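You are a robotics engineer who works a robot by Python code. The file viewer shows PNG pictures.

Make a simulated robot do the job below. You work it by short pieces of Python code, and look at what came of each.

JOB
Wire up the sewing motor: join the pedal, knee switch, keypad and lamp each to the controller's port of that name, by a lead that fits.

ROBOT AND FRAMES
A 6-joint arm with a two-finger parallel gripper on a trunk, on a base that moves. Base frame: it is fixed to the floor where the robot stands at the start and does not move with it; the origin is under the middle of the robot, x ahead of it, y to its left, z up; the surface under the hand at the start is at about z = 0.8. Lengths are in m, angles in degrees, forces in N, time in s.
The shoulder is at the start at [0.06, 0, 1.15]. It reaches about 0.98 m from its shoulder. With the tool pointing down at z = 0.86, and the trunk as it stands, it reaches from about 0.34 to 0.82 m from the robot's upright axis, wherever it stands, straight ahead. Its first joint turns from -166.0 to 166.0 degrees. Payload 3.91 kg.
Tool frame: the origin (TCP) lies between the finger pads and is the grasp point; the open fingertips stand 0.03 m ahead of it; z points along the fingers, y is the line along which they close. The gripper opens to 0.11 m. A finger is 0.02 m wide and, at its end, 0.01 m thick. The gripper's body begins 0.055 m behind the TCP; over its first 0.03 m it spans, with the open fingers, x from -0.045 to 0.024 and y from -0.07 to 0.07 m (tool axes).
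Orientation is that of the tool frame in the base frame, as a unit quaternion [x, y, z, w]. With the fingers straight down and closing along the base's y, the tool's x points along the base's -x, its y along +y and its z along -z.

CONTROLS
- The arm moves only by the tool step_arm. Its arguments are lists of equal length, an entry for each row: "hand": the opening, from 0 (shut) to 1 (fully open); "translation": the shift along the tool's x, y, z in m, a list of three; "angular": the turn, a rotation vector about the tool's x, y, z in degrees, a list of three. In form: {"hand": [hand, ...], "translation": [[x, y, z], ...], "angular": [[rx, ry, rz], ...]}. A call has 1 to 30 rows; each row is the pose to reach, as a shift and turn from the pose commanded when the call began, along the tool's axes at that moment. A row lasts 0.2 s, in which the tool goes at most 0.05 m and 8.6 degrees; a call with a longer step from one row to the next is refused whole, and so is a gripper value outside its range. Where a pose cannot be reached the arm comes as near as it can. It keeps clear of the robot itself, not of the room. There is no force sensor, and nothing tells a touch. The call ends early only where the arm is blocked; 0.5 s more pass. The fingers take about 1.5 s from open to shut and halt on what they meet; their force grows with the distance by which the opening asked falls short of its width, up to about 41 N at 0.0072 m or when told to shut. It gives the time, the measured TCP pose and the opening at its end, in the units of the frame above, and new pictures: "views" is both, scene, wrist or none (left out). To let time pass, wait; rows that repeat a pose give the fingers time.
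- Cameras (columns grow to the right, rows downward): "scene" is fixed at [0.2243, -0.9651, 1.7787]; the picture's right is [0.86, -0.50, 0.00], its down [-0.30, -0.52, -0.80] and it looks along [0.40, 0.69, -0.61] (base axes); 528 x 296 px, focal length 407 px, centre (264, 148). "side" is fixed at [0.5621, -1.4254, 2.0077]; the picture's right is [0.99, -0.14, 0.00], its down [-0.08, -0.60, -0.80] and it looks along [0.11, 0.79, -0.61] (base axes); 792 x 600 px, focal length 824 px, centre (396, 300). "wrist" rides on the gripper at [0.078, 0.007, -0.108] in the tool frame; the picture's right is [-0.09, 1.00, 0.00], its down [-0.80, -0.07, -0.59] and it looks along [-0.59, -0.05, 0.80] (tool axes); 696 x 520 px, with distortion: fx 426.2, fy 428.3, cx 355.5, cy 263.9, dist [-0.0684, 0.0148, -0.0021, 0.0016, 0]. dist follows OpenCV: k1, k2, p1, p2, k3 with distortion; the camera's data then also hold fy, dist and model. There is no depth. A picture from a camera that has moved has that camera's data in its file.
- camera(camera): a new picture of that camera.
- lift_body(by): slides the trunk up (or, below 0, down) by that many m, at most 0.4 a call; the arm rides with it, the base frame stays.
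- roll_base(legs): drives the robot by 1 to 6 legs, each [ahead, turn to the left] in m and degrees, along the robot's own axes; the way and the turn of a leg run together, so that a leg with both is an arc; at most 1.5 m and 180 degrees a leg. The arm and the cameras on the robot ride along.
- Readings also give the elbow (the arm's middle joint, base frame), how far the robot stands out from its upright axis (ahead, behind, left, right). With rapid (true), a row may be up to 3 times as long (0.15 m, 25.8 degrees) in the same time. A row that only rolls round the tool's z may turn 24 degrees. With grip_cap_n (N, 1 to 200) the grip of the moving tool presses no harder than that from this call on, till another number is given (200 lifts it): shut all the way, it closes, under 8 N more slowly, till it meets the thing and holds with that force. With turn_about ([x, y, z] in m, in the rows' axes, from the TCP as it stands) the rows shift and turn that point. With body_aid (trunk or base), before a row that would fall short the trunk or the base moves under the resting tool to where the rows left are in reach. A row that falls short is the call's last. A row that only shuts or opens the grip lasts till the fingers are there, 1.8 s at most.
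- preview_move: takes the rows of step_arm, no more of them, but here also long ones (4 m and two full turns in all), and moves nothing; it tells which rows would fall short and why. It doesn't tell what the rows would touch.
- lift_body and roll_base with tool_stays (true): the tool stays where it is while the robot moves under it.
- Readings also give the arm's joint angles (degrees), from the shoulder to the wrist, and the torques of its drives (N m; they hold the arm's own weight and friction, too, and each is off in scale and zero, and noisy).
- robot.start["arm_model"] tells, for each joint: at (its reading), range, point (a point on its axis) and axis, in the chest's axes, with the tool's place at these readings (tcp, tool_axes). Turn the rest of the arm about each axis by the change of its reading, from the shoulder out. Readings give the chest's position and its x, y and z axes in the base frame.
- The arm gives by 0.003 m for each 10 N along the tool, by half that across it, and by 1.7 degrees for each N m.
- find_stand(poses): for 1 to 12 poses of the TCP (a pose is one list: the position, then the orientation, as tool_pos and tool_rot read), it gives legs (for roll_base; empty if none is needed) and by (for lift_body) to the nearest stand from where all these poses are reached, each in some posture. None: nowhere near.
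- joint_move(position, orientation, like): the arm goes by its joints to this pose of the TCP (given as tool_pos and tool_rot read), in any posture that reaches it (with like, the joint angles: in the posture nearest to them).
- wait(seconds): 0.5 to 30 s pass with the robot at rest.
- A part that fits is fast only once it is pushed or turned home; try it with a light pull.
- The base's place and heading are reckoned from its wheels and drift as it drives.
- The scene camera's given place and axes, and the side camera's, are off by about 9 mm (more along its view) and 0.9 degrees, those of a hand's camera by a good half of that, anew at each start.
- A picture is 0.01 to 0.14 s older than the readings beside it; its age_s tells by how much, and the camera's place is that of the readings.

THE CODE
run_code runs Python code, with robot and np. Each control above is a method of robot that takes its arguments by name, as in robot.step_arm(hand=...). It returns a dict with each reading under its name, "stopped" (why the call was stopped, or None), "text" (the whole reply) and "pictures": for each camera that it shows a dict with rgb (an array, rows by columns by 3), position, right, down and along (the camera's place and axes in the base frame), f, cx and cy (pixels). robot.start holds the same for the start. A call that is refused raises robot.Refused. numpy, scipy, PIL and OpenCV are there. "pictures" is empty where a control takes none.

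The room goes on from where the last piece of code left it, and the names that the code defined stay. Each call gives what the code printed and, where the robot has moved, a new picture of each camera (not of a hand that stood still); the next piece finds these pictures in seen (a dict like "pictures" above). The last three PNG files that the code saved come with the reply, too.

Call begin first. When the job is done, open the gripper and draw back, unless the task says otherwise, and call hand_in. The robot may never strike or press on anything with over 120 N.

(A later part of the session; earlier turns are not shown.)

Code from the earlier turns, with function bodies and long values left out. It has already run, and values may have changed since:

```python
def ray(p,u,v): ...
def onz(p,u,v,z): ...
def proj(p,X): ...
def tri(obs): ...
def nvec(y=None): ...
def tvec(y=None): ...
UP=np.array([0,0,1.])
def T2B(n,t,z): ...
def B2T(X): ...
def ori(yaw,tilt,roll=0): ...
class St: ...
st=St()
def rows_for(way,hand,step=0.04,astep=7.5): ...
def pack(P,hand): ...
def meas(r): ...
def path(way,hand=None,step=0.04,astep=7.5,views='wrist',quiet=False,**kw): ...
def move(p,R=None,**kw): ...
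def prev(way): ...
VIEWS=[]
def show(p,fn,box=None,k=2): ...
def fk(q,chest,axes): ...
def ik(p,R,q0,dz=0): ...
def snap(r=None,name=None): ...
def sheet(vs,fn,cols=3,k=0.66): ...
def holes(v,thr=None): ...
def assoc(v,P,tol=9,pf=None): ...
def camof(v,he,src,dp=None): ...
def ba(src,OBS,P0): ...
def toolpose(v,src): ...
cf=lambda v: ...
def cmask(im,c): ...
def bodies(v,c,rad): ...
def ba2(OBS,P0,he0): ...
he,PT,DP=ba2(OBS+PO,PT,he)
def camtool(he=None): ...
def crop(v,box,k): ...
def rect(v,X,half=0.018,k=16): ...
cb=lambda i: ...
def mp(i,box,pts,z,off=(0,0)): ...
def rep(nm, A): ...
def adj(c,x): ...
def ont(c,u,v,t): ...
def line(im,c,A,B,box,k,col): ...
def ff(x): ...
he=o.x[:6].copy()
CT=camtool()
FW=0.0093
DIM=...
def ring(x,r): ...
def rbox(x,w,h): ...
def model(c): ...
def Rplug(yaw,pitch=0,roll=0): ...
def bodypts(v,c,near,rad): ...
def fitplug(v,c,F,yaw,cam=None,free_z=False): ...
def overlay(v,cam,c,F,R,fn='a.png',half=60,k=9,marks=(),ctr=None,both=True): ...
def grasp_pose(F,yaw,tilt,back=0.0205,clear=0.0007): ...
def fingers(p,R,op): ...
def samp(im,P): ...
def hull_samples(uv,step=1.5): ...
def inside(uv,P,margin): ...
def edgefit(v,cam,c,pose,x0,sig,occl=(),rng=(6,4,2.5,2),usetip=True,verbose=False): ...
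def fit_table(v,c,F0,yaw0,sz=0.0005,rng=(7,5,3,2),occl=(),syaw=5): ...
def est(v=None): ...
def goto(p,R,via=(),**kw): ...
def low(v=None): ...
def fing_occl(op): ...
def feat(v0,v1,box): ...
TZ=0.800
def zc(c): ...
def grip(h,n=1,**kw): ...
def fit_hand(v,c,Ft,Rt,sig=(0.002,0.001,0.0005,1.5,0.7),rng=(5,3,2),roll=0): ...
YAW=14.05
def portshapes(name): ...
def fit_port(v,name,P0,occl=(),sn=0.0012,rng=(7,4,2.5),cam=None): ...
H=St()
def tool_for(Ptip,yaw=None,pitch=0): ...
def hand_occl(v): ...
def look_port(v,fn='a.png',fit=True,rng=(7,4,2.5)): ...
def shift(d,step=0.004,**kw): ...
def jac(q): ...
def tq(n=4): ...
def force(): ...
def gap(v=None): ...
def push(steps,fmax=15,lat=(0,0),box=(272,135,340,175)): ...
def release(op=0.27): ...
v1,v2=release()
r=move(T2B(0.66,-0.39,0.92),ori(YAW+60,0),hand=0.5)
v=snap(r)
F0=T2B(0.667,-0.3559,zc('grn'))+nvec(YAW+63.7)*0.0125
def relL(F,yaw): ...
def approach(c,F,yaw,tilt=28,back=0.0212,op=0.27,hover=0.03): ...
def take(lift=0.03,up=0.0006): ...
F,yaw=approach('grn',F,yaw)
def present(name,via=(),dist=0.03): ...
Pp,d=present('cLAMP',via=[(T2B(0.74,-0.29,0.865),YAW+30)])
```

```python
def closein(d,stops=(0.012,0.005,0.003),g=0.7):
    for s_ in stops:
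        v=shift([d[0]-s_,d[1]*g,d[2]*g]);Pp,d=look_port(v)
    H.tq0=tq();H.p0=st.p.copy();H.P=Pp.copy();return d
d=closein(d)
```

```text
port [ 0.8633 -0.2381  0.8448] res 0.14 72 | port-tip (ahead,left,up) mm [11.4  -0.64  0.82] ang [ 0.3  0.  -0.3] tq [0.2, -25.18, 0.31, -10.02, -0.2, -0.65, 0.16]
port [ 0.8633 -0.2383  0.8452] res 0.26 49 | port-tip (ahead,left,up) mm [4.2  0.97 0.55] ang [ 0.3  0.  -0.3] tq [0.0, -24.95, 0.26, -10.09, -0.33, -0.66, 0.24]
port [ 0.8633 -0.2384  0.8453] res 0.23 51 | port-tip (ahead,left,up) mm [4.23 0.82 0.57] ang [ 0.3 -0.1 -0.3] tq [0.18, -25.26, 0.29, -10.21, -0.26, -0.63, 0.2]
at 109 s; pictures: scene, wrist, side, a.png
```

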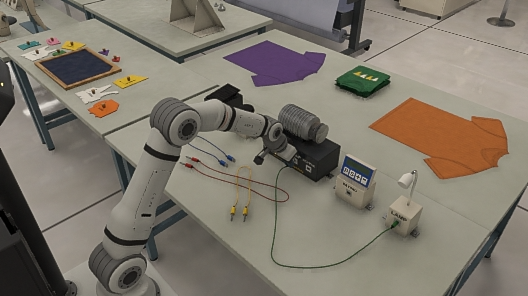

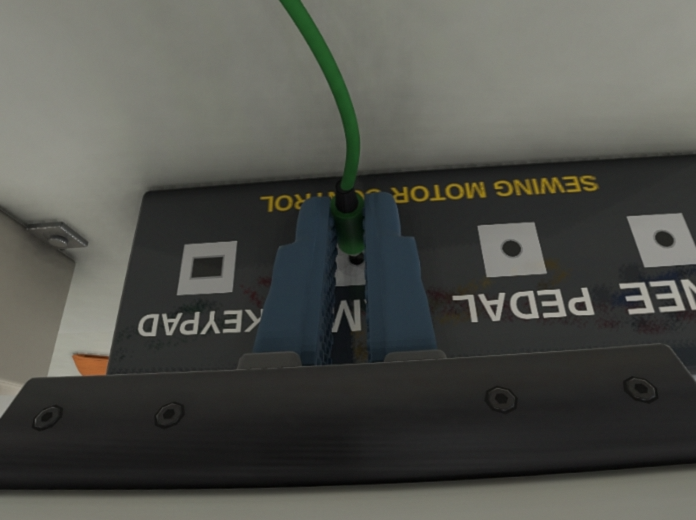

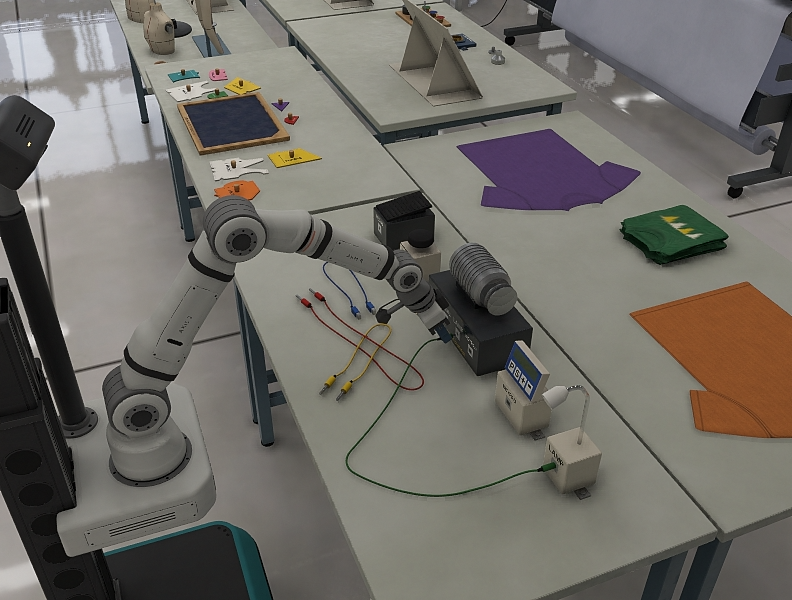

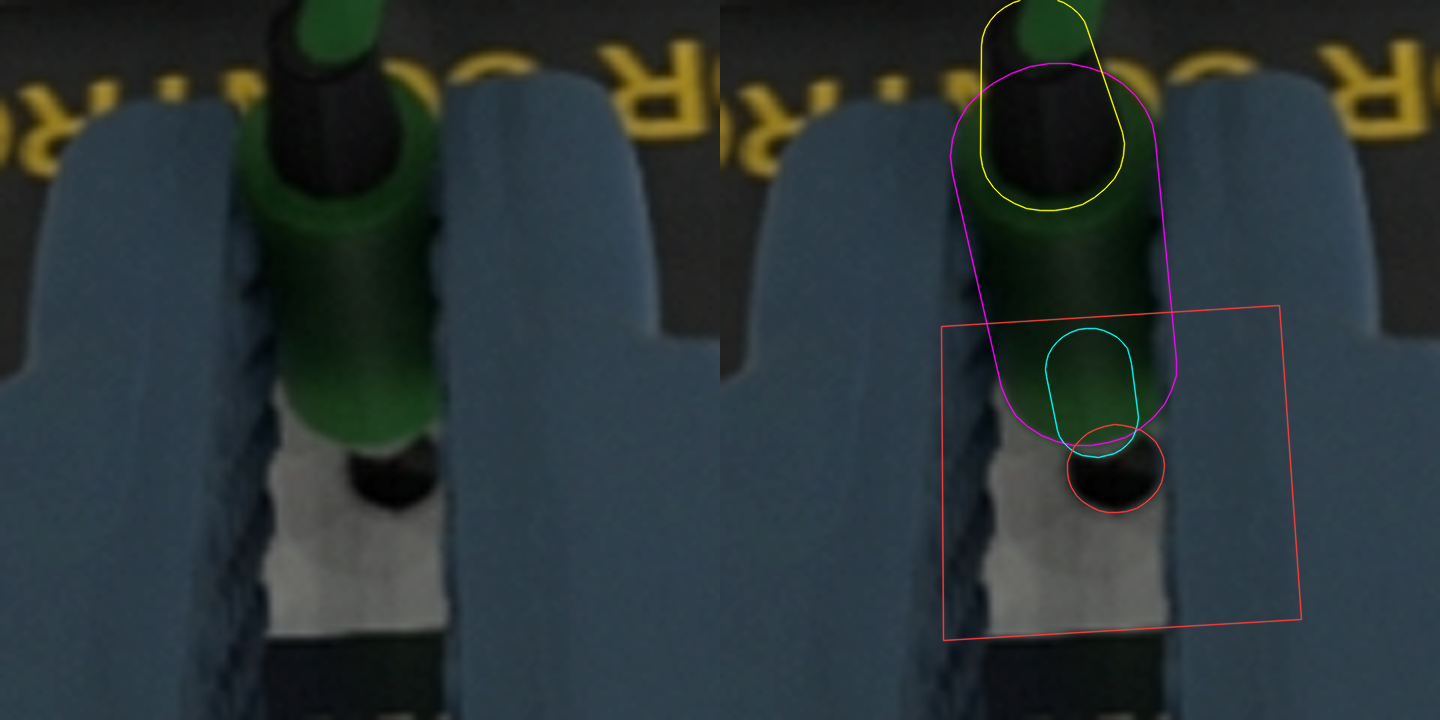

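```python
v=push([0.003,0.003,0.003,0.002,0.002,0.002,0.0015,0.0015,0.0015,0.0015,0.0015],fmax=19,box=(485,222,545,280))
```

```text
cmd in 3.0 gap [ 0.3 -0.5  0.4] force [ 1.4 -0.2 -0.3] open 0.01 px [ 0.62 -5.79]
cmd in 6.0 gap [-2.  -0.1  0.4] force [4.3 0.2 0.1] open 0.01 px [ 2.33 -7.66]
cmd in 9.0 gap [-3.9  0.3 -0.4] force [ 9.4  0.4 -0.6] open 0.01 px [  4.14 -10.66]
cmd in 11.0 gap [-5.1 -0.5 -0.2] force [11.2  0.2  0.6] open 0.01 px [  4.66 -11.38]
cmd in 13.0 gap [-5.1  0.  -0.4] force [13.4  1.3  0.9] open 0.01 px [  5.6  -12.71]
cmd in 15.0 gap [-8.  -0.9  0. ] force [11.1  0.2  0.4] open 0.01 px [  7.21 -15.39]
cmd in 16.5 gap [-8.7 -0.3  0.4] force [11.   0.3  0.1] open 0.01 px [  8.37 -17.21]
cmd in 18.0 gap [-8.8 -0.2  0.4] force [15.7  1.7 -0.1] open 0.01 px [  8.8  -17.76]
cmd in 19.5 gap [-9.1 -1.   0.3] force [22.1  0.3 -1.4] open 0.01 px [  8.85 -17.81]
at 115 s; pictures: scene, wrist, side, a.png
```

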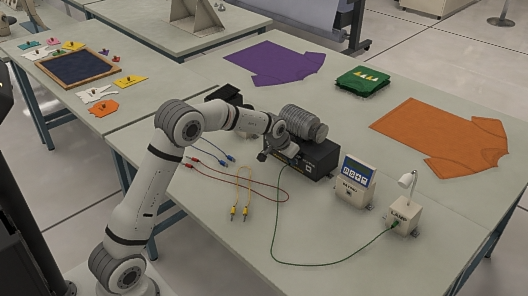

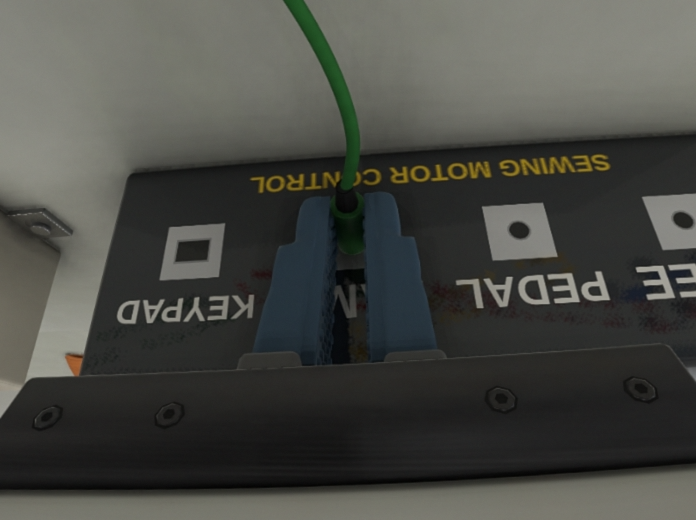

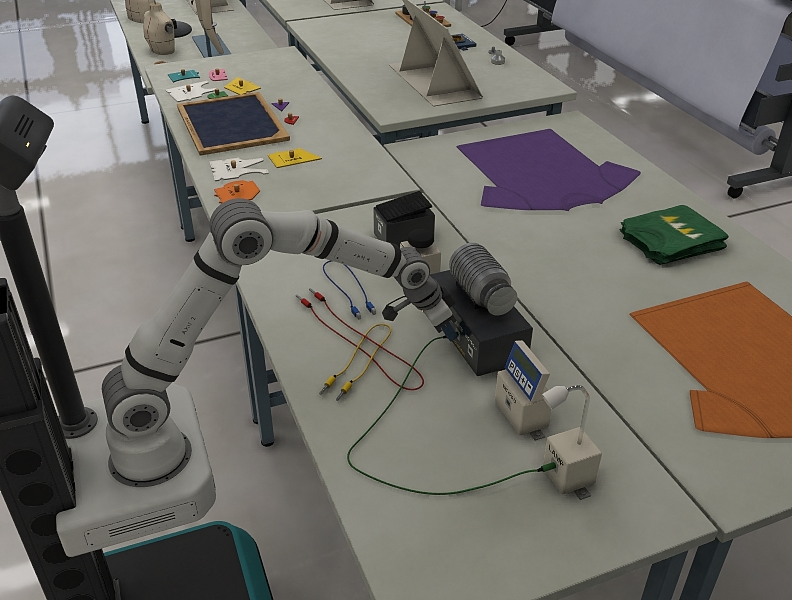

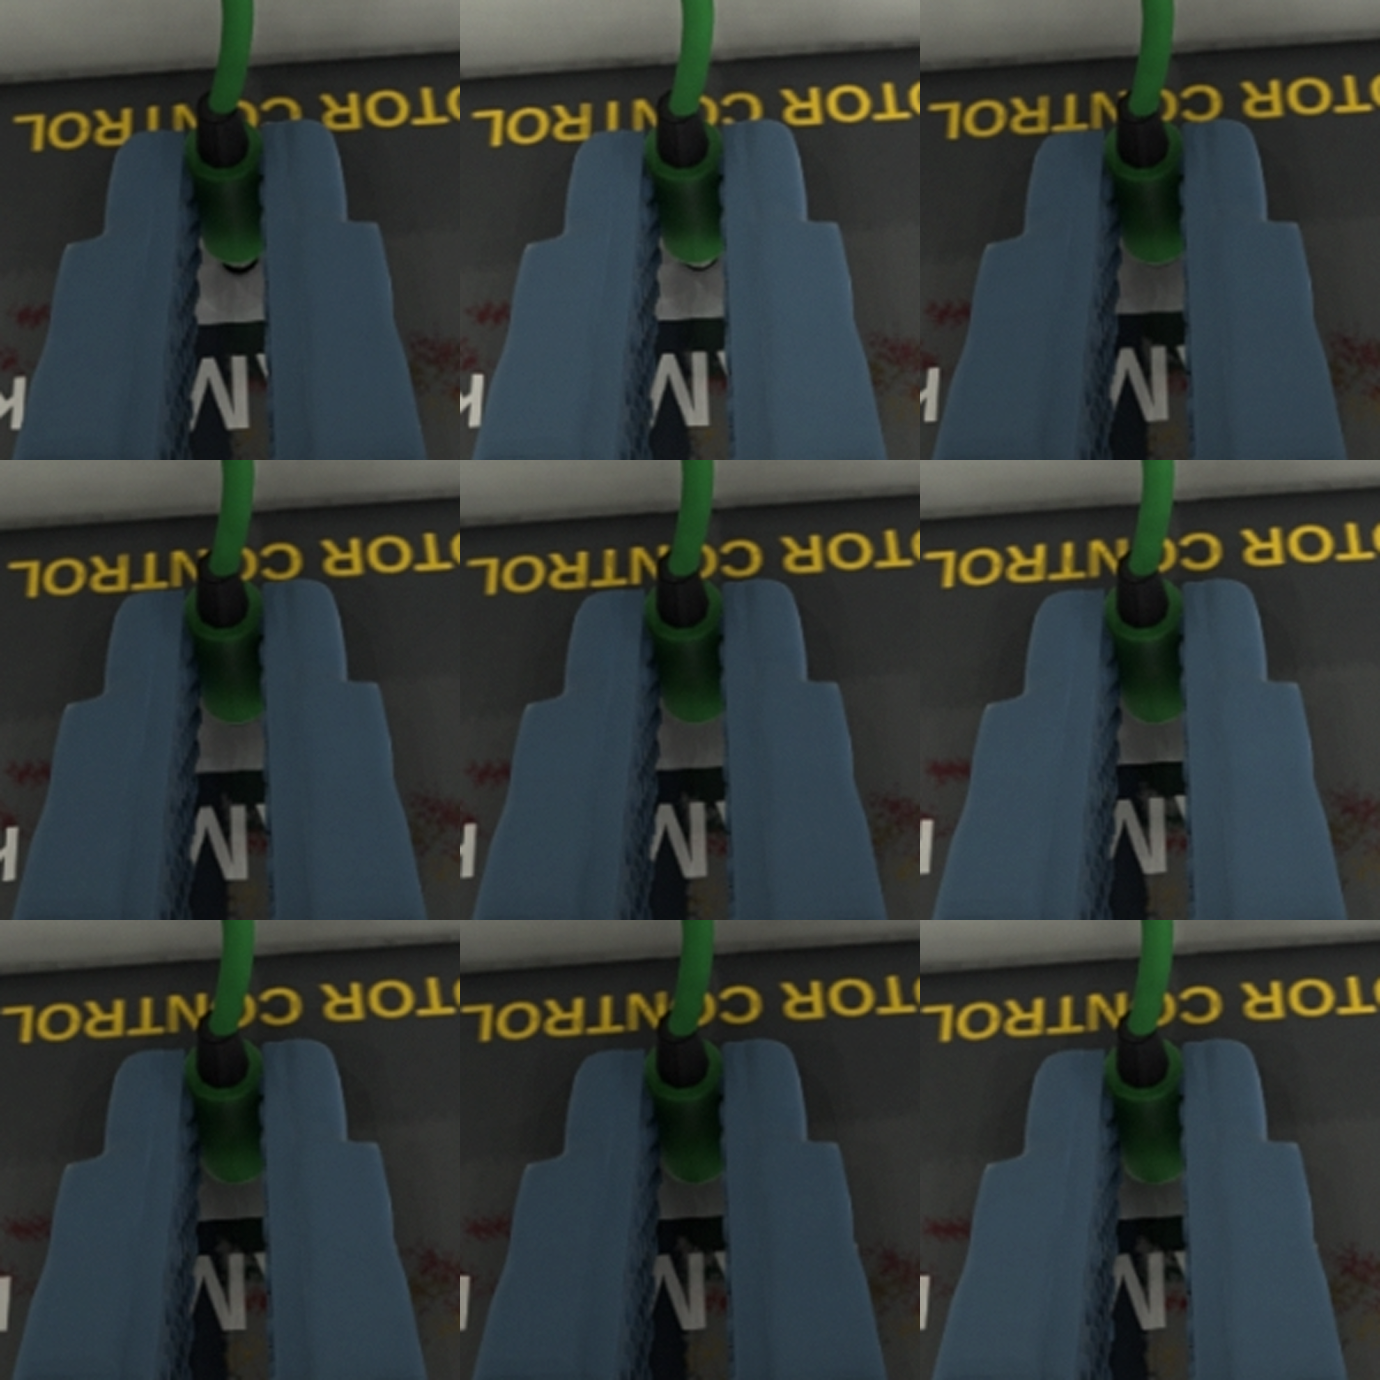

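```python
def pulltest(box,first=0.005,fmin=-3.5):
    v0=VIEWS[-1];tot=0
    for i in range(8):
        s_=first if i==0 else 0.001
        v=shift([-s_,0,0],step=0.002);f=force();ft=feat(v0,v,box)
        print('cmd',round((st.p-H.p0)@nvec()*1000,1),'gap',(gap()*1000).round(1),'f',f.round(1),'px',ft.round(2))
        if f[0]<fmin or ft[1]>1.5: break
    ok=f[0]<fmin and ft[1]<1.5
    v=shift([0.002,0,0],step=0.002);print('held' if ok else 'NOT SURE','| then f',force().round(1),feat(v0,v,box).round(2));return ok
if pulltest((490,205,550,262)):
    v1,v2=release()
    sheet([crop(v1,(250,80,450,280),3),crop(v2,(250,80,450,280),3)],'a.png',2,1)
    r=path([(T2B(0.73,-0.12,0.95),ori(YAW-30,15)),(T2B(0.72,0.0,0.90),ori(YAW-85,10))],hand=0.5);v=snap(r)
    print(bodies(v,'blu',5))
    BF={}
    for k in('b1','b2'):
        F0=PT[k]+nvec(YAW-85.5)*0.0125;F0[2]=zc('blu')
        BF[k]=fit_table(v,'blu',F0,YAW-85.5,sz=0.0002,rng=(8,5,3,2),syaw=10)
    sheet([overlay(v,camof(v,he,'avg'),'blu',F,Rplug(y),None,k=5) for F,y in BF.values()],'b.png',1,1)
```

```text
cmd 14.5 gap [-9.4 -1.1  0.1] f [ 3.6 -0.1  1.4] px [0.07 0.14]
cmd 13.5 gap [-9.3 -1.2  0.1] f [4.6 0.1 0.7] px [0.04 0.17]
cmd 12.5 gap [-9.  -0.8  0. ] f [-1.9  1.2  1.9] px [0.03 0.2 ]
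cmd 11.5 gap [-9.  -0.8  0. ] f [-2.6  1.5  1. ] px [0.11 0.3 ]
cmd 10.5 gap [-8.8 -0.6 -0.3] f [-5.8  1.6  0.2] px [0.13 0.32]
held | then f [-2.2  0.2 -0.6] [0.13 0.41]
opening 0.03 None
at [ 0.7204 -0.0006  0.901 ] err mm [ 0.3584 -0.5669  1.    ] deg [-0.39  0.14  0.13] open 0.055 q [-28.8, 35.5, 0.0, 76.5, -9.9, 72.4, 115.9]
[(np.float64(374.44901653611834), np.float64(173.32835509138383), 1063.888888888889), (np.float64(294.46454927926067), np.float64(179.85023105041728), 1074.0)]
fit: d mm [ 0.7482 -2.0489 -0.0608] yaw rel -84.6 med res 0.52 n 102 F [ 0.6954 -0.0443  0.8084]
fit: d mm [ 0.7869 -2.0582  0.0009] yaw rel -85.2 med res 0.23 n 111 F [ 0.7348 -0.0405  0.8085]
at 124 s; pictures: scene, wrist, side, a.png, b.png
```

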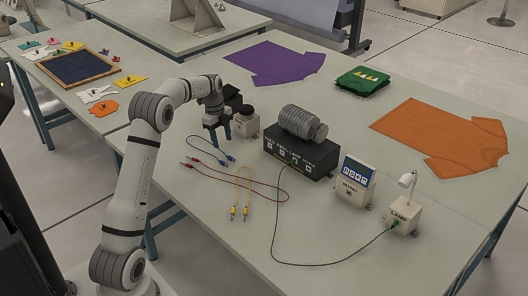

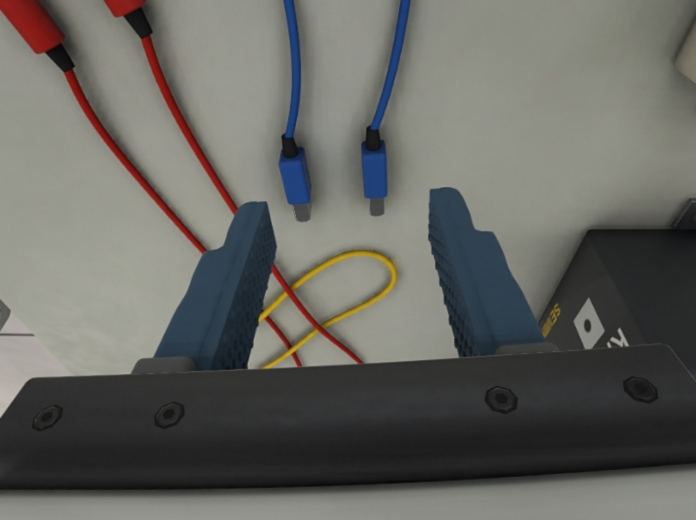

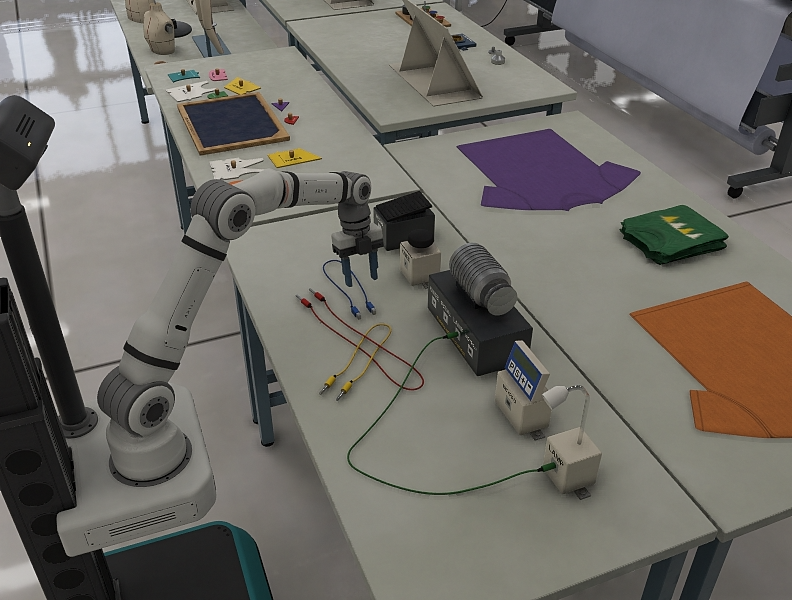

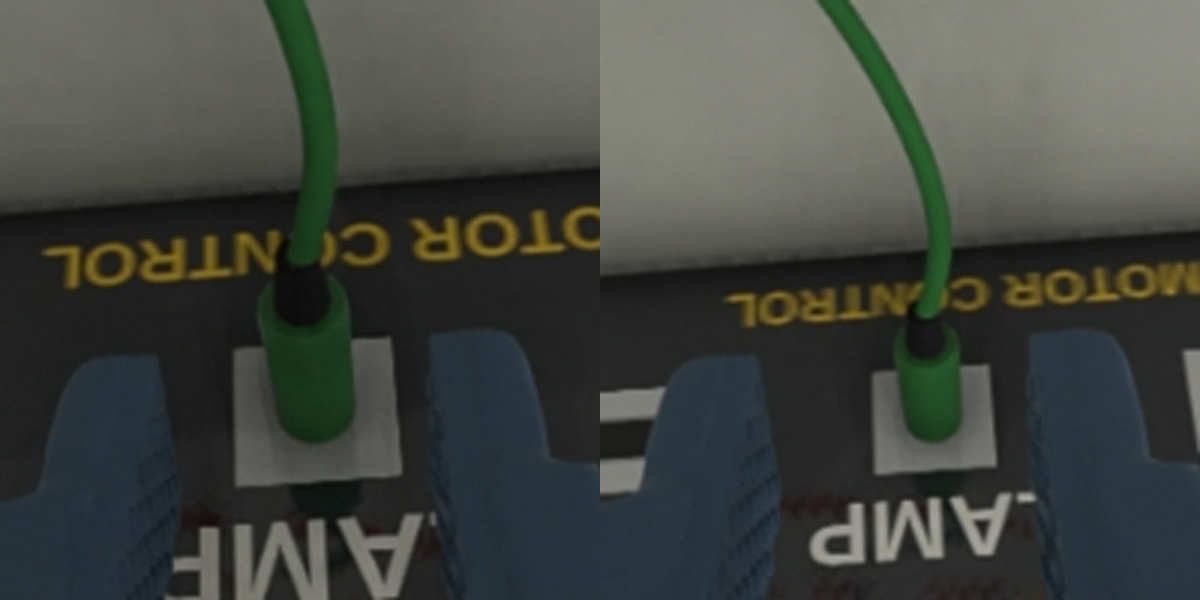

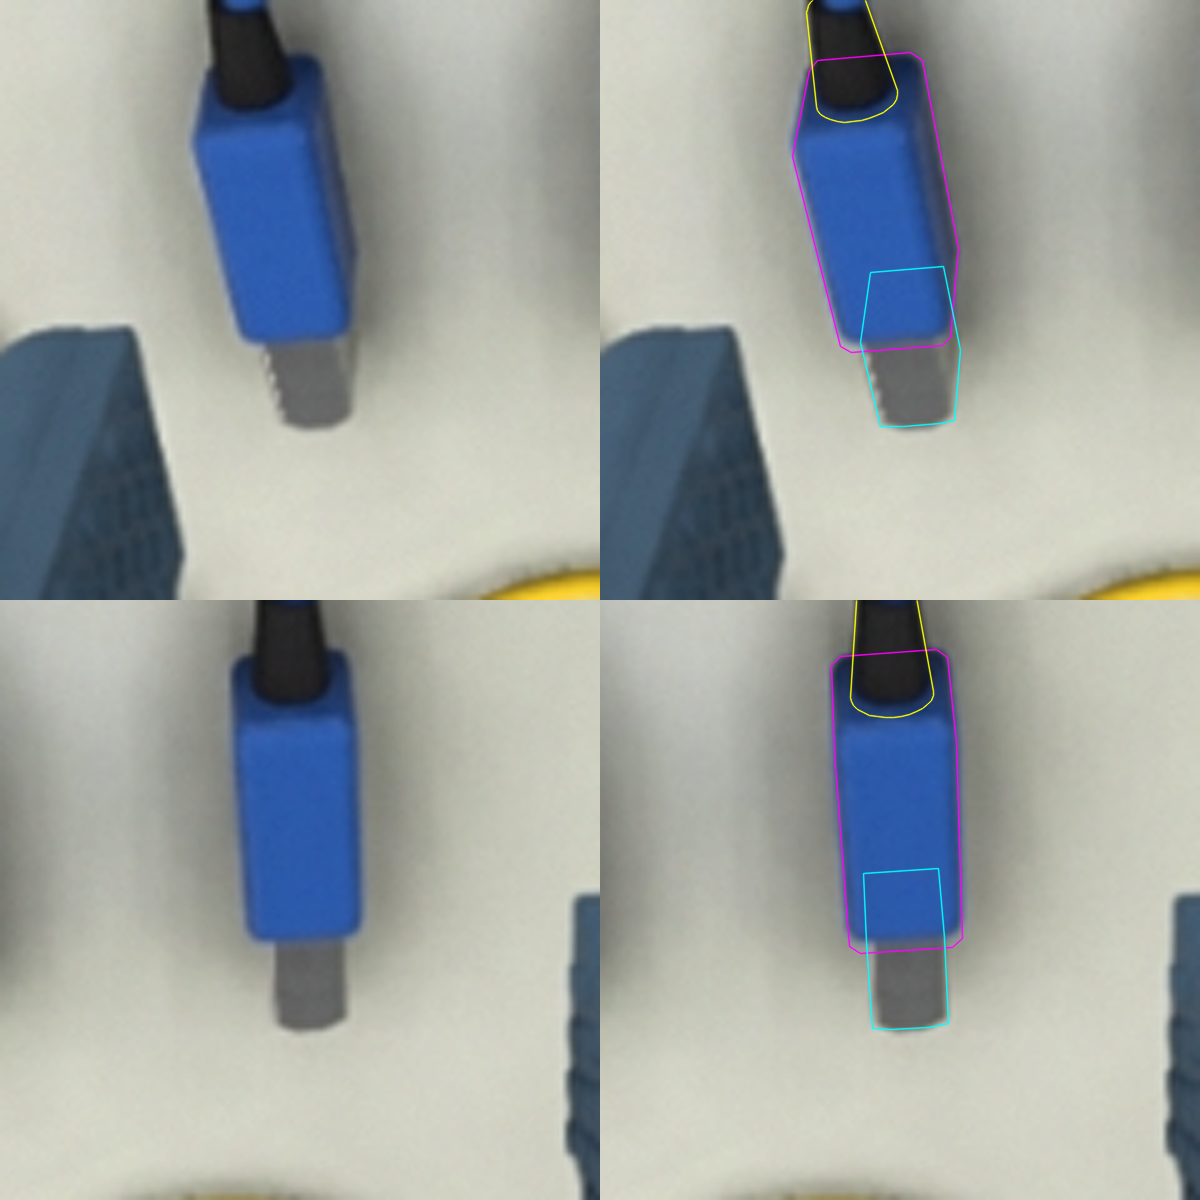

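```python
vb=v
def fitdims(views,F0,yaw0):
    best=[]
    for h in(0.0145,0.0155,0.0165):
      for L in(0.024,0.025):
        DIM['blu'].update(h=h,L=L,tip=0.014);tot=[]
        for u in views:
            cam=camof(u,he,'avg');F=F0.copy();F[2]=TZ+h/2
            x,e,n=edgefit(u,cam,'blu',lambda x:(F+x[:3],Rplug(yaw0+x[3])),np.zeros(4),[0.004,0.004,0.001,2],rng=(6,4,2.5),usetip=False);tot.append(e)
        print(h,L,np.round(tot,2),np.mean(tot).round(3))
fitdims([VIEWS[i] for i in(9,14,23,24,25)]+[vb],*BF['b2'])
q0=st.last['joint angles']
for nm,P_,yaw in [('head -t',(0.775,-0.10,0.83),YAW-85),('head +n',(0.76,-0.05,0.83),YAW)]:
    q=np.array(q0)
    for roll in(0,15,30,40,50):
        q,c=ik(T2B(*P_),ori(yaw,0,roll),q);print(nm,roll,q.round(0),round(c,6))
```

```text
0.0145 0.024 [0.07 0.08 0.11 0.08 0.06 0.1 ] 0.084
0.0145 0.025 [0.05 0.06 0.09 0.12 0.05 0.19] 0.094
0.0155 0.024 [0.14 0.19 0.11 0.1  0.17 0.14] 0.141
0.0155 0.025 [0.13 0.13 0.09 0.09 0.11 0.26] 0.134
0.0165 0.024 [0.11 0.14 0.23 0.12 0.13 0.2 ] 0.157
0.0165 0.025 [0.13 0.13 0.14 0.11 0.11 0.21] 0.141
head -t 0 [-15.  40.   0.  80.  -0.  60.  99.] 0.0
head -t 15 [-16.  33.   0.  93.  -4.  39. 102.] 0.0
head -t 30 [-17.  29.   0. 104. -17.  18. 116.] 0.0
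head -t 40 [-17.  28.   0. 110. -72.   8. 170.] 0.0
head -t 50 [ -18.   28.    0.  116. -145.   16.  243.] 0.0
head +n 0 [-20.  40.   0.  80.  -0.  60.  19.] 0.0
head +n 15 [-15.  38.   0.  84.  18.  55.   4.] 0.0
head +n 30 [-11.  38.   0.  87.  37.  55. -12.] 0.0
head +n 40 [ -8.  39.   0.  89.  49.  58. -23.] 0.0
head +n 50 [ -5.  41.   0.  90.  60.  62. -32.] 0.0
at 124 s; pictures: none, as the robot has not moved
```

```python
DIM['blu'].update(h=0.0147,w=0.0113,L=0.0245,tip=0.014);DIM['bluf'].update(w=0.0147,h=0.0113,L=0.0245,tip=0.014)
def top_grasp(F,yaw,zt=0.0075):
    F=F.copy();F[2]=zc('blu');R=ori(yaw,0)
    tp=lambda F,yaw,dz:np.r_[(F-nvec(yaw)*0.012)[:2],TZ+zt+0.03+dz]
    v=goto(tp(F,yaw,0.02),R,hand=0.25,step=0.02,quiet=True);F,yaw=fit_table(v,'blu',F,yaw,sz=0.00005)
    v=goto(tp(F,yaw,0),ori(yaw,0),step=0.007,quiet=True);F,yaw=fit_table(v,'blu',F,yaw,sz=0.00005)
    pe,Re=est();print('tip height',(pe[2]-0.03-TZ)*1000);H.c='blu';H.Ft=Re.T@(F-pe);H.Rt=Re.T@Rplug(yaw);print(H.Ft*1000)
    overlay(v,CT,'blu',H.Ft,H.Rt,k=6,marks=fingers(np.zeros(3),np.eye(3),v['open']))
    grip(0,grip_cap_n=20);grip(0,2)
    v=snap(move(st.p+UP*0.015,step=0.008,quiet=True));H.Ft[1]=0
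    H.Ft,H.Rt=fit_hand(v,'blu',H.Ft,H.Rt,sig=(0.001,0.001,0.0003,1.0,0.7));overlay(v,CT,H.c,H.Ft,H.Rt,'b.png',k=6,ctr=(351,235))
top_grasp(*BF['b2'])
```

```text
fit: d mm [0.0547 0.6092 0.0057] yaw rel -84.5 med res 0.49 n 139 F [ 0.7348 -0.0399  0.8074]
fit: d mm [-0.6384  0.8635 -0.0003] yaw rel -85.3 med res 0.27 n 144 F [ 0.7342 -0.0391  0.8074]
tip height 6.650301370308531
[-12.2128  -0.8901  29.2602]
opening 0.0109 None
opening 0.0109 None
in hand: d mm [0.1982 0.5435 0.1455] yaw,pitch [2.5 2.2] res 0.21 n 52
at 129 s; pictures: scene, wrist, side, a.png, b.png
```

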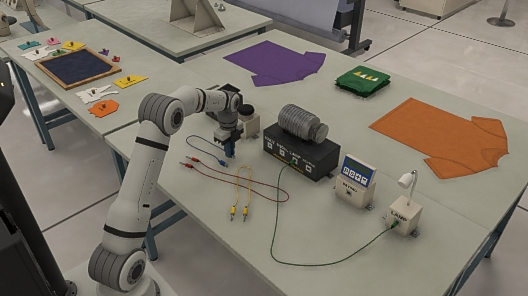

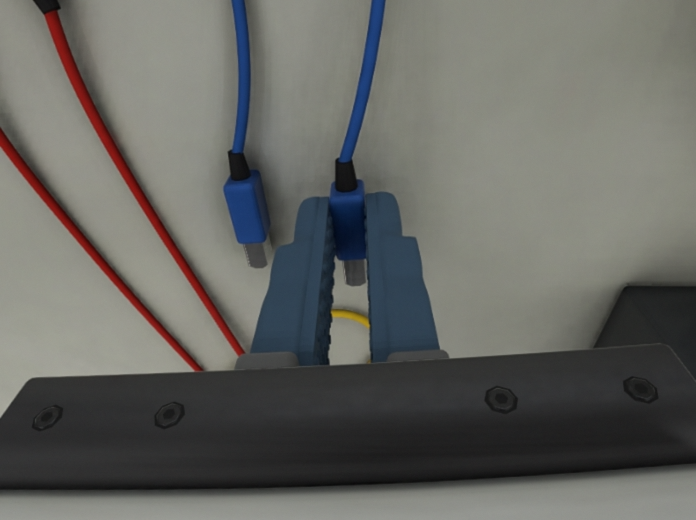

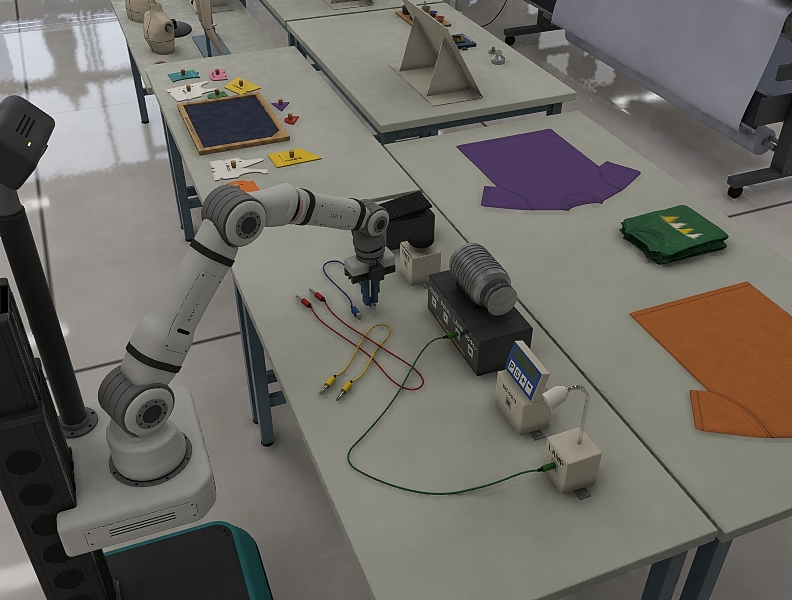

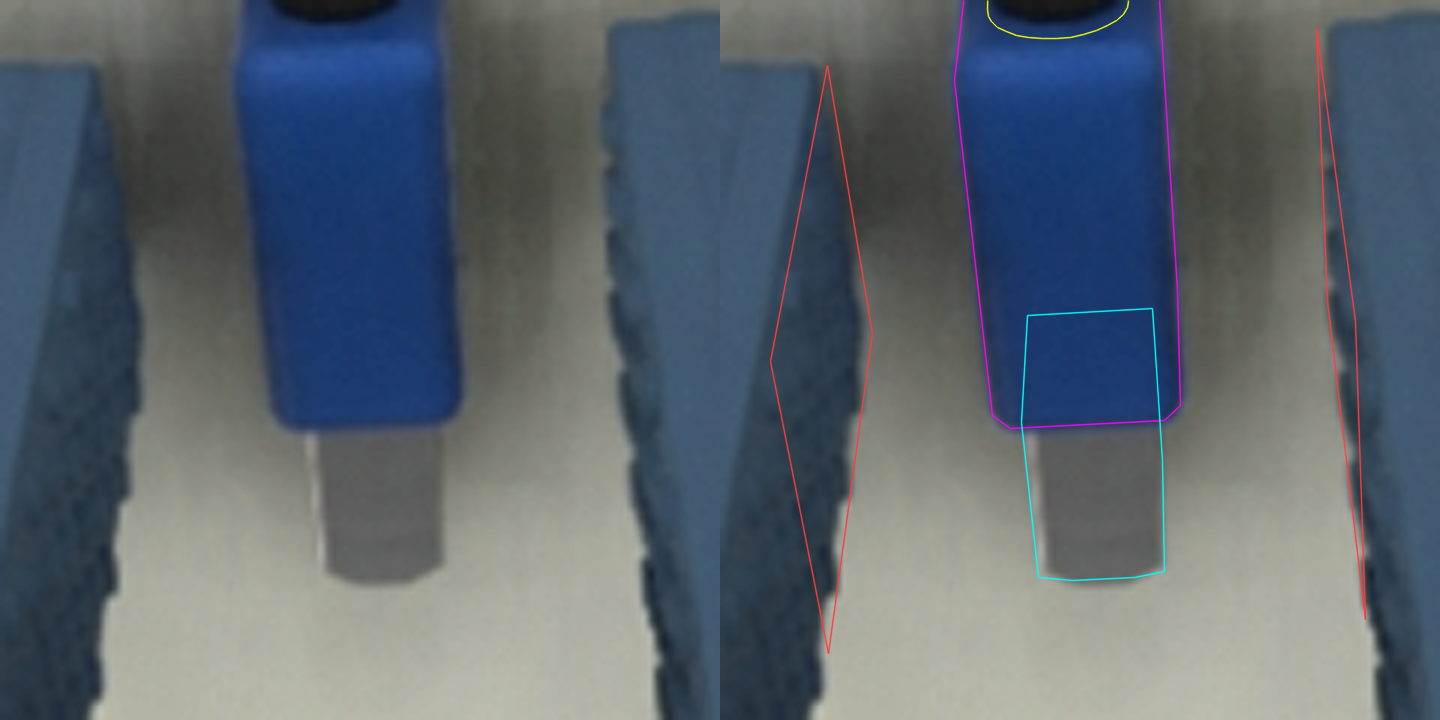

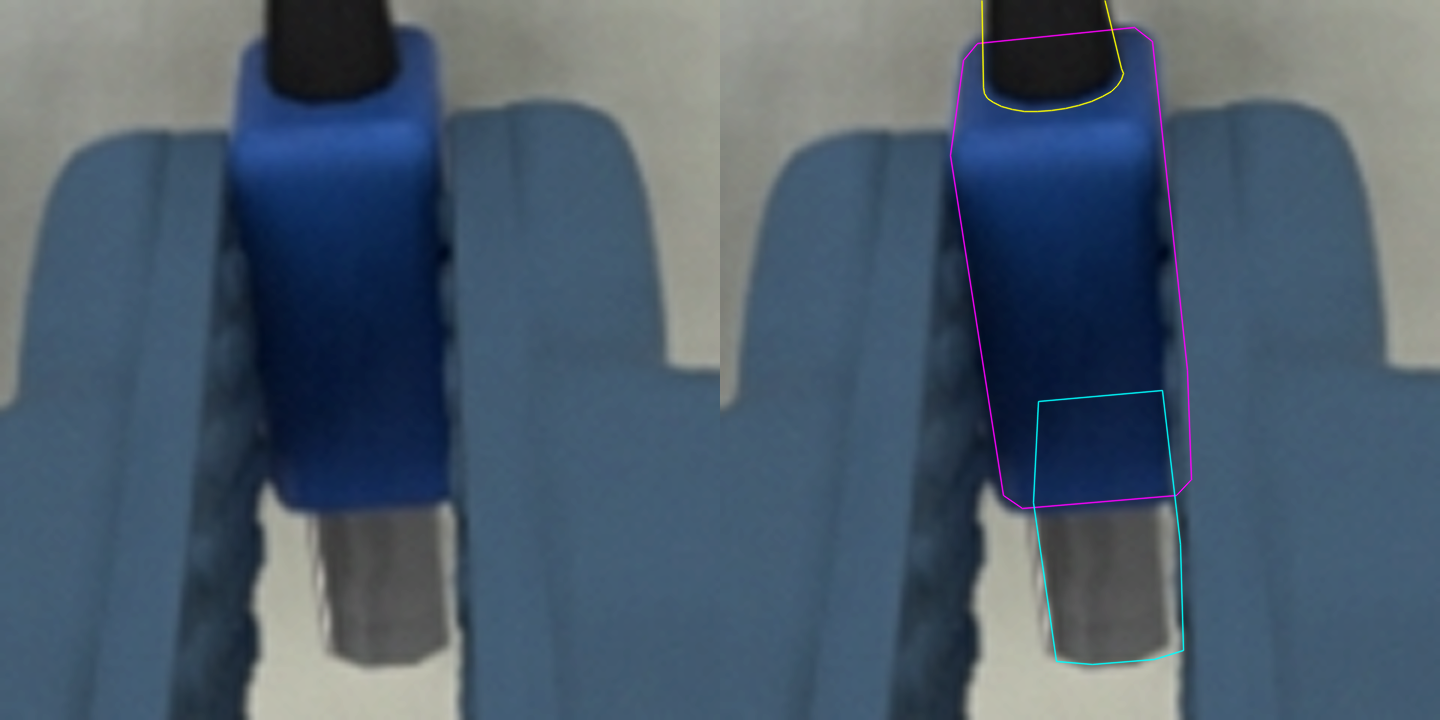

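```python
H.Ft=np.array([-0.0123,0,0.0293]);H.Rt=ori(0,0).T@Rplug(0)
def tool_at(C,yaw,roll):
    """C: centre of the plug's body"""
    R=Rplug(yaw,0,roll)@H.Rt.T;return C-R@(H.Ft-H.Rt[:,0]*0.0122),R
C=T2B(0.775,-0.06,zc('blu'));yw=YAW-50
v=goto(*tool_at(C+UP*0.0005,yw,0),via=[tool_at(C+UP*0.015,yw,0)],step=0.01,astep=4)
grip(0.16,2);move(st.p+UP*0.0035,quiet=True);grip(0,grip_cap_n=20);v=grip(0,2)
H.Ft=H.Ft+[0,0,0.003]
H.Ft,H.Rt=fit_hand(v,'blu',H.Ft,H.Rt,sig=(0.0003,0.0003,0.002,0.05,0.3));print(H.Ft*1000)
overlay(v,CT,H.c,H.Ft,H.Rt,'b.png',k=6,ctr=(351,235))
q=np.array(st.last['joint angles'])
for roll in(15,30,40,52):
    q,c=ik(*tool_at(C+UP*0.02,yw,roll),q);print(roll,q.round(0),round(c,6))
v=goto(*tool_at(np.r_[C[:2],TZ+0.024],yw,52),via=[tool_at(np.r_[C[:2],TZ+0.024],yw,0)],step=0.01,astep=4)
sd=robot.camera(camera='side')['pictures']['side'];show(sd,'a.png',(270,210,470,380),6)
```

```text
at [ 0.7759 -0.0608  0.8357] err mm [-0.5494  0.2277  0.2597] deg [-0.35  0.03 -0.32] open 0.0109 q [-18.5, 41.0, 0.0, 76.6, -0.1, 62.6, 67.8]
opening 0.0182 None
opening 0.011 None
opening 0.011 None
in hand: d mm [-3.8435  0.1371  0.5509] yaw,pitch [0. 0.] res 0.33 n 65
[-8.4565  0.1371 31.7491]
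15 [-16.  32.   0.  90.   9.  45.  59.] 0.0
30 [-13.  28.   0. 102.  31.  27.  37.] 0.0
40 [-12.  26.   0. 109.  65.  20.   3.] 0.0
52 [-10.  27.   0. 116. 110.  26. -43.] 0.0
at [ 0.7571 -0.0789  0.8442] err mm [-1.928   0.5475  2.1087] deg [-0.22 -0.17 -0.05] open 0.011 q [-9.3, 27.1, 0.0, 115.5, 110.9, 26.6, -44.2]
at 138 s; pictures: scene, wrist, side, b.png, a.png
```

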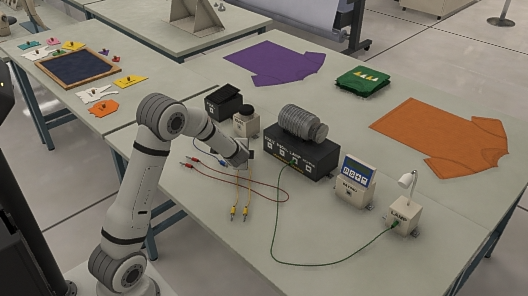

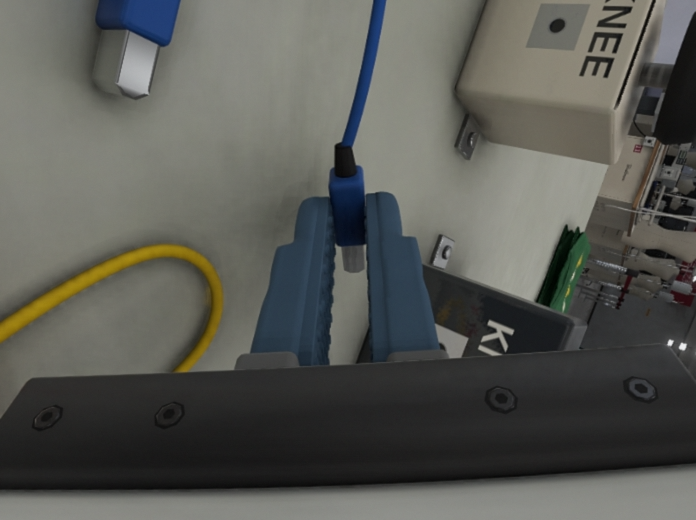

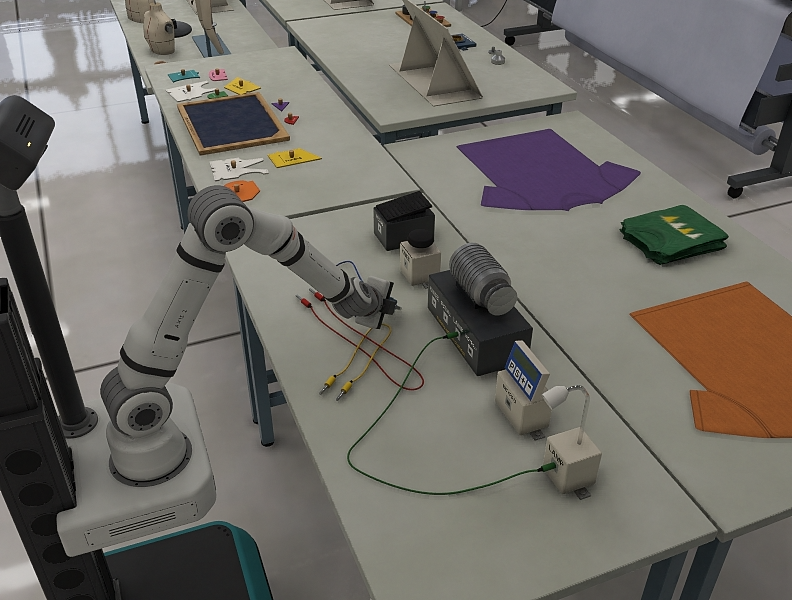

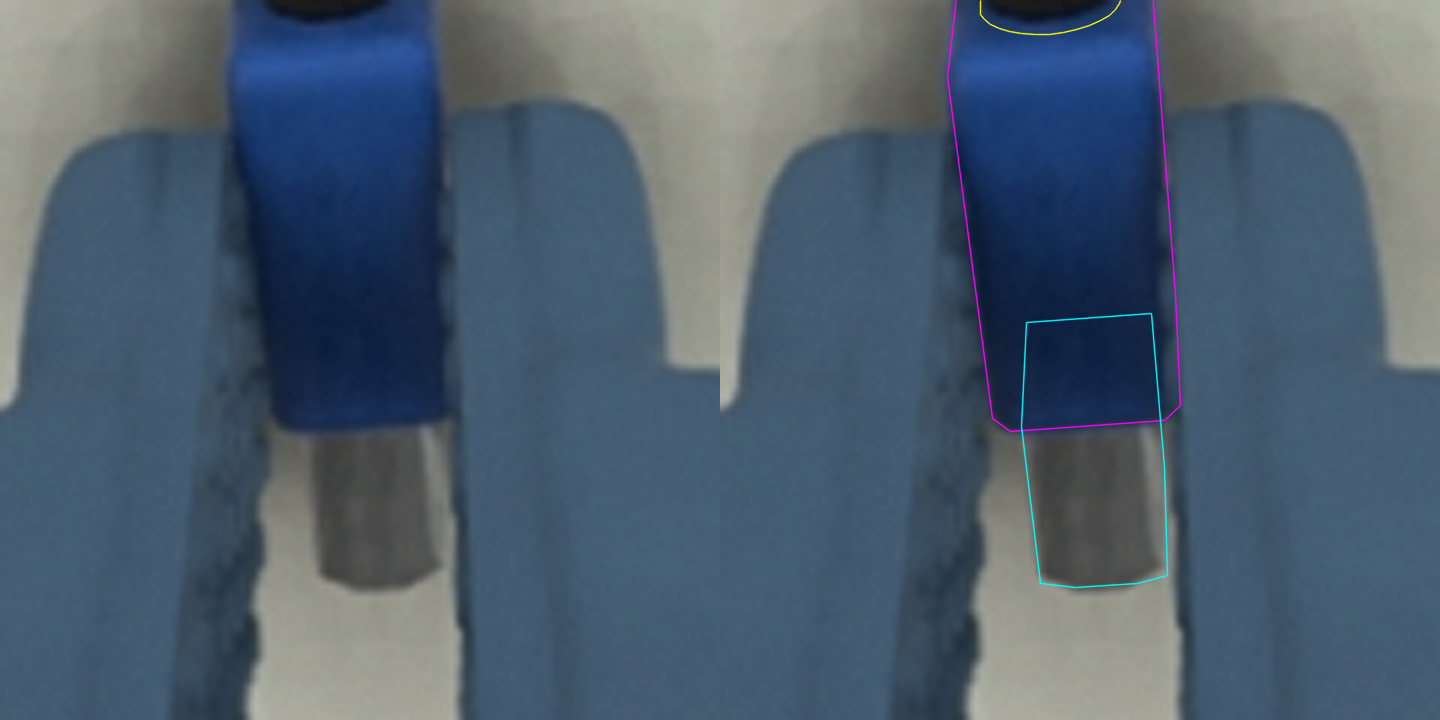

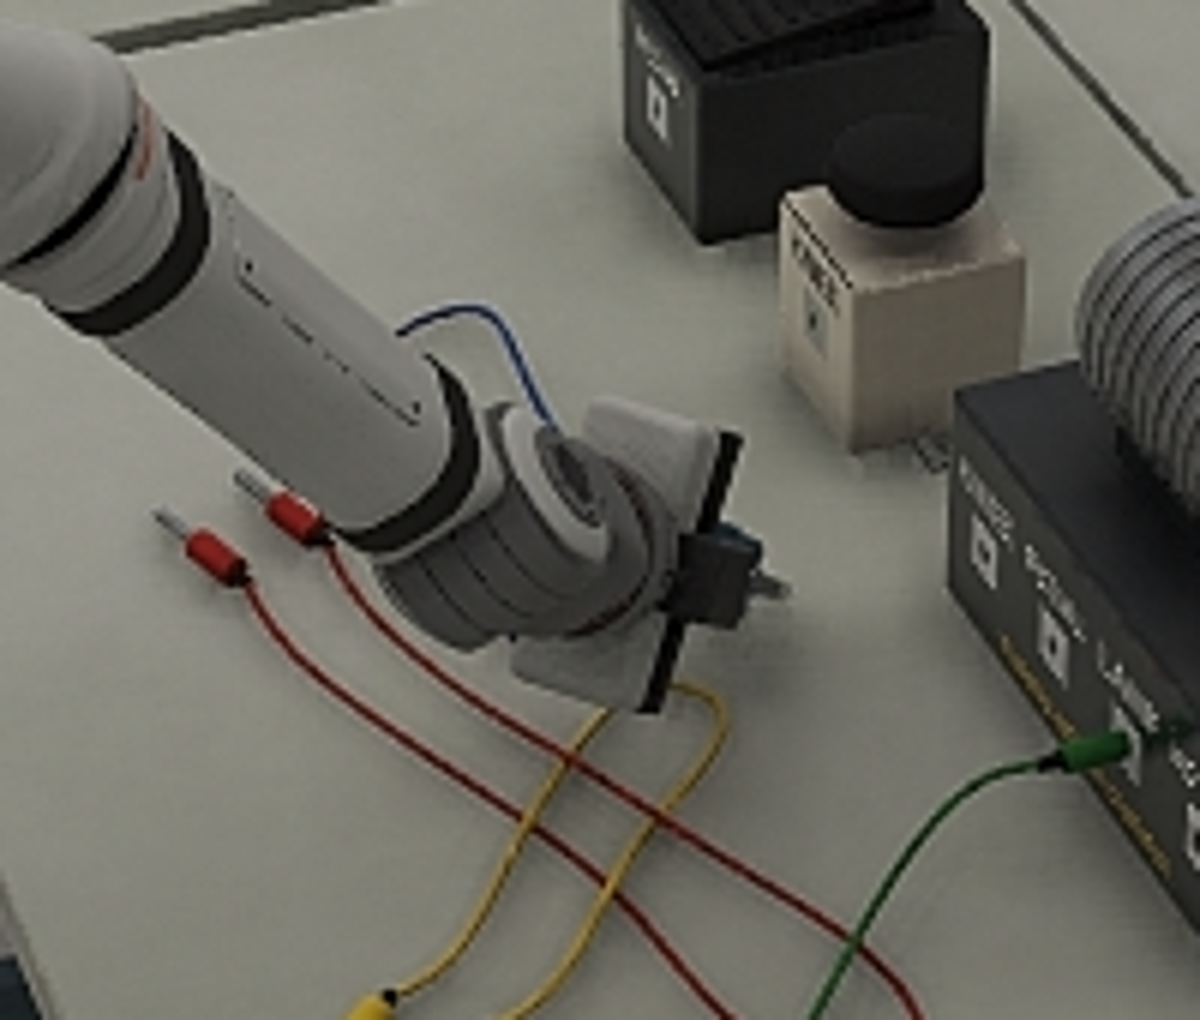

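```python
def laydown(C,yw,roll):
    v=goto(*tool_at(np.r_[C[:2],TZ+0.016],yw,roll),step=0.004,quiet=True);H.tq0=tq();ims=[crop(v,(250,120,450,320),3)]
    for i in range(5):
        pe,Re=est();h=(pe+Re@(H.Ft-H.Rt[:,0]*0.0122))[2]-TZ;f=force();print('centre h',round(h*1000,1),f.round(1))
        if h<0.0115 or f[2]<-2.5: break
        v=snap(move(st.p-UP*0.0015,quiet=True))
    ims.append(crop(v,(250,120,450,320),3))
    ydir=st.R[:,1]*np.sign(st.R[2,1])   # closing direction, upward
    path([(st.p+ydir*0.002+UP*0.001,st.R)],hand=0.135,quiet=True);path([(st.p+ydir*0.003,st.R)],hand=0.19,quiet=True);v=grip(0.19,2);ims.append(crop(v,(250,120,450,320),3))
    back=-st.R[:,2].copy();back[2]=0;back/=np.linalg.norm(back)
    v=snap(move(st.p+back*0.008+UP*0.0005,step=0.002,quiet=True));ims.append(crop(v,(250,120,450,320),3))
    v=snap(move(st.p+back*0.008+UP*0.002,step=0.002,quiet=True));ims.append(crop(v,(250,120,450,320),3))
    v=snap(move(st.p-st.R[:,2]*0.02+UP*0.01,step=0.005,quiet=True));ims.append(crop(v,(250,120,450,320),3))
    sheet(ims,'a.png',3,0.75)
laydown(C,yw,52)
```

```text
centre h 14.9 [0. 0. 0.]
centre h 13.6 [-0.2  0.5 -0.9]
centre h 13.1 [-0.5 -0.2 -0.9]
centre h 13.0 [ 0.5  0.4 -4. ]
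opening 0.0207 None
at 147 s; pictures: scene, wrist, side, a.png
```

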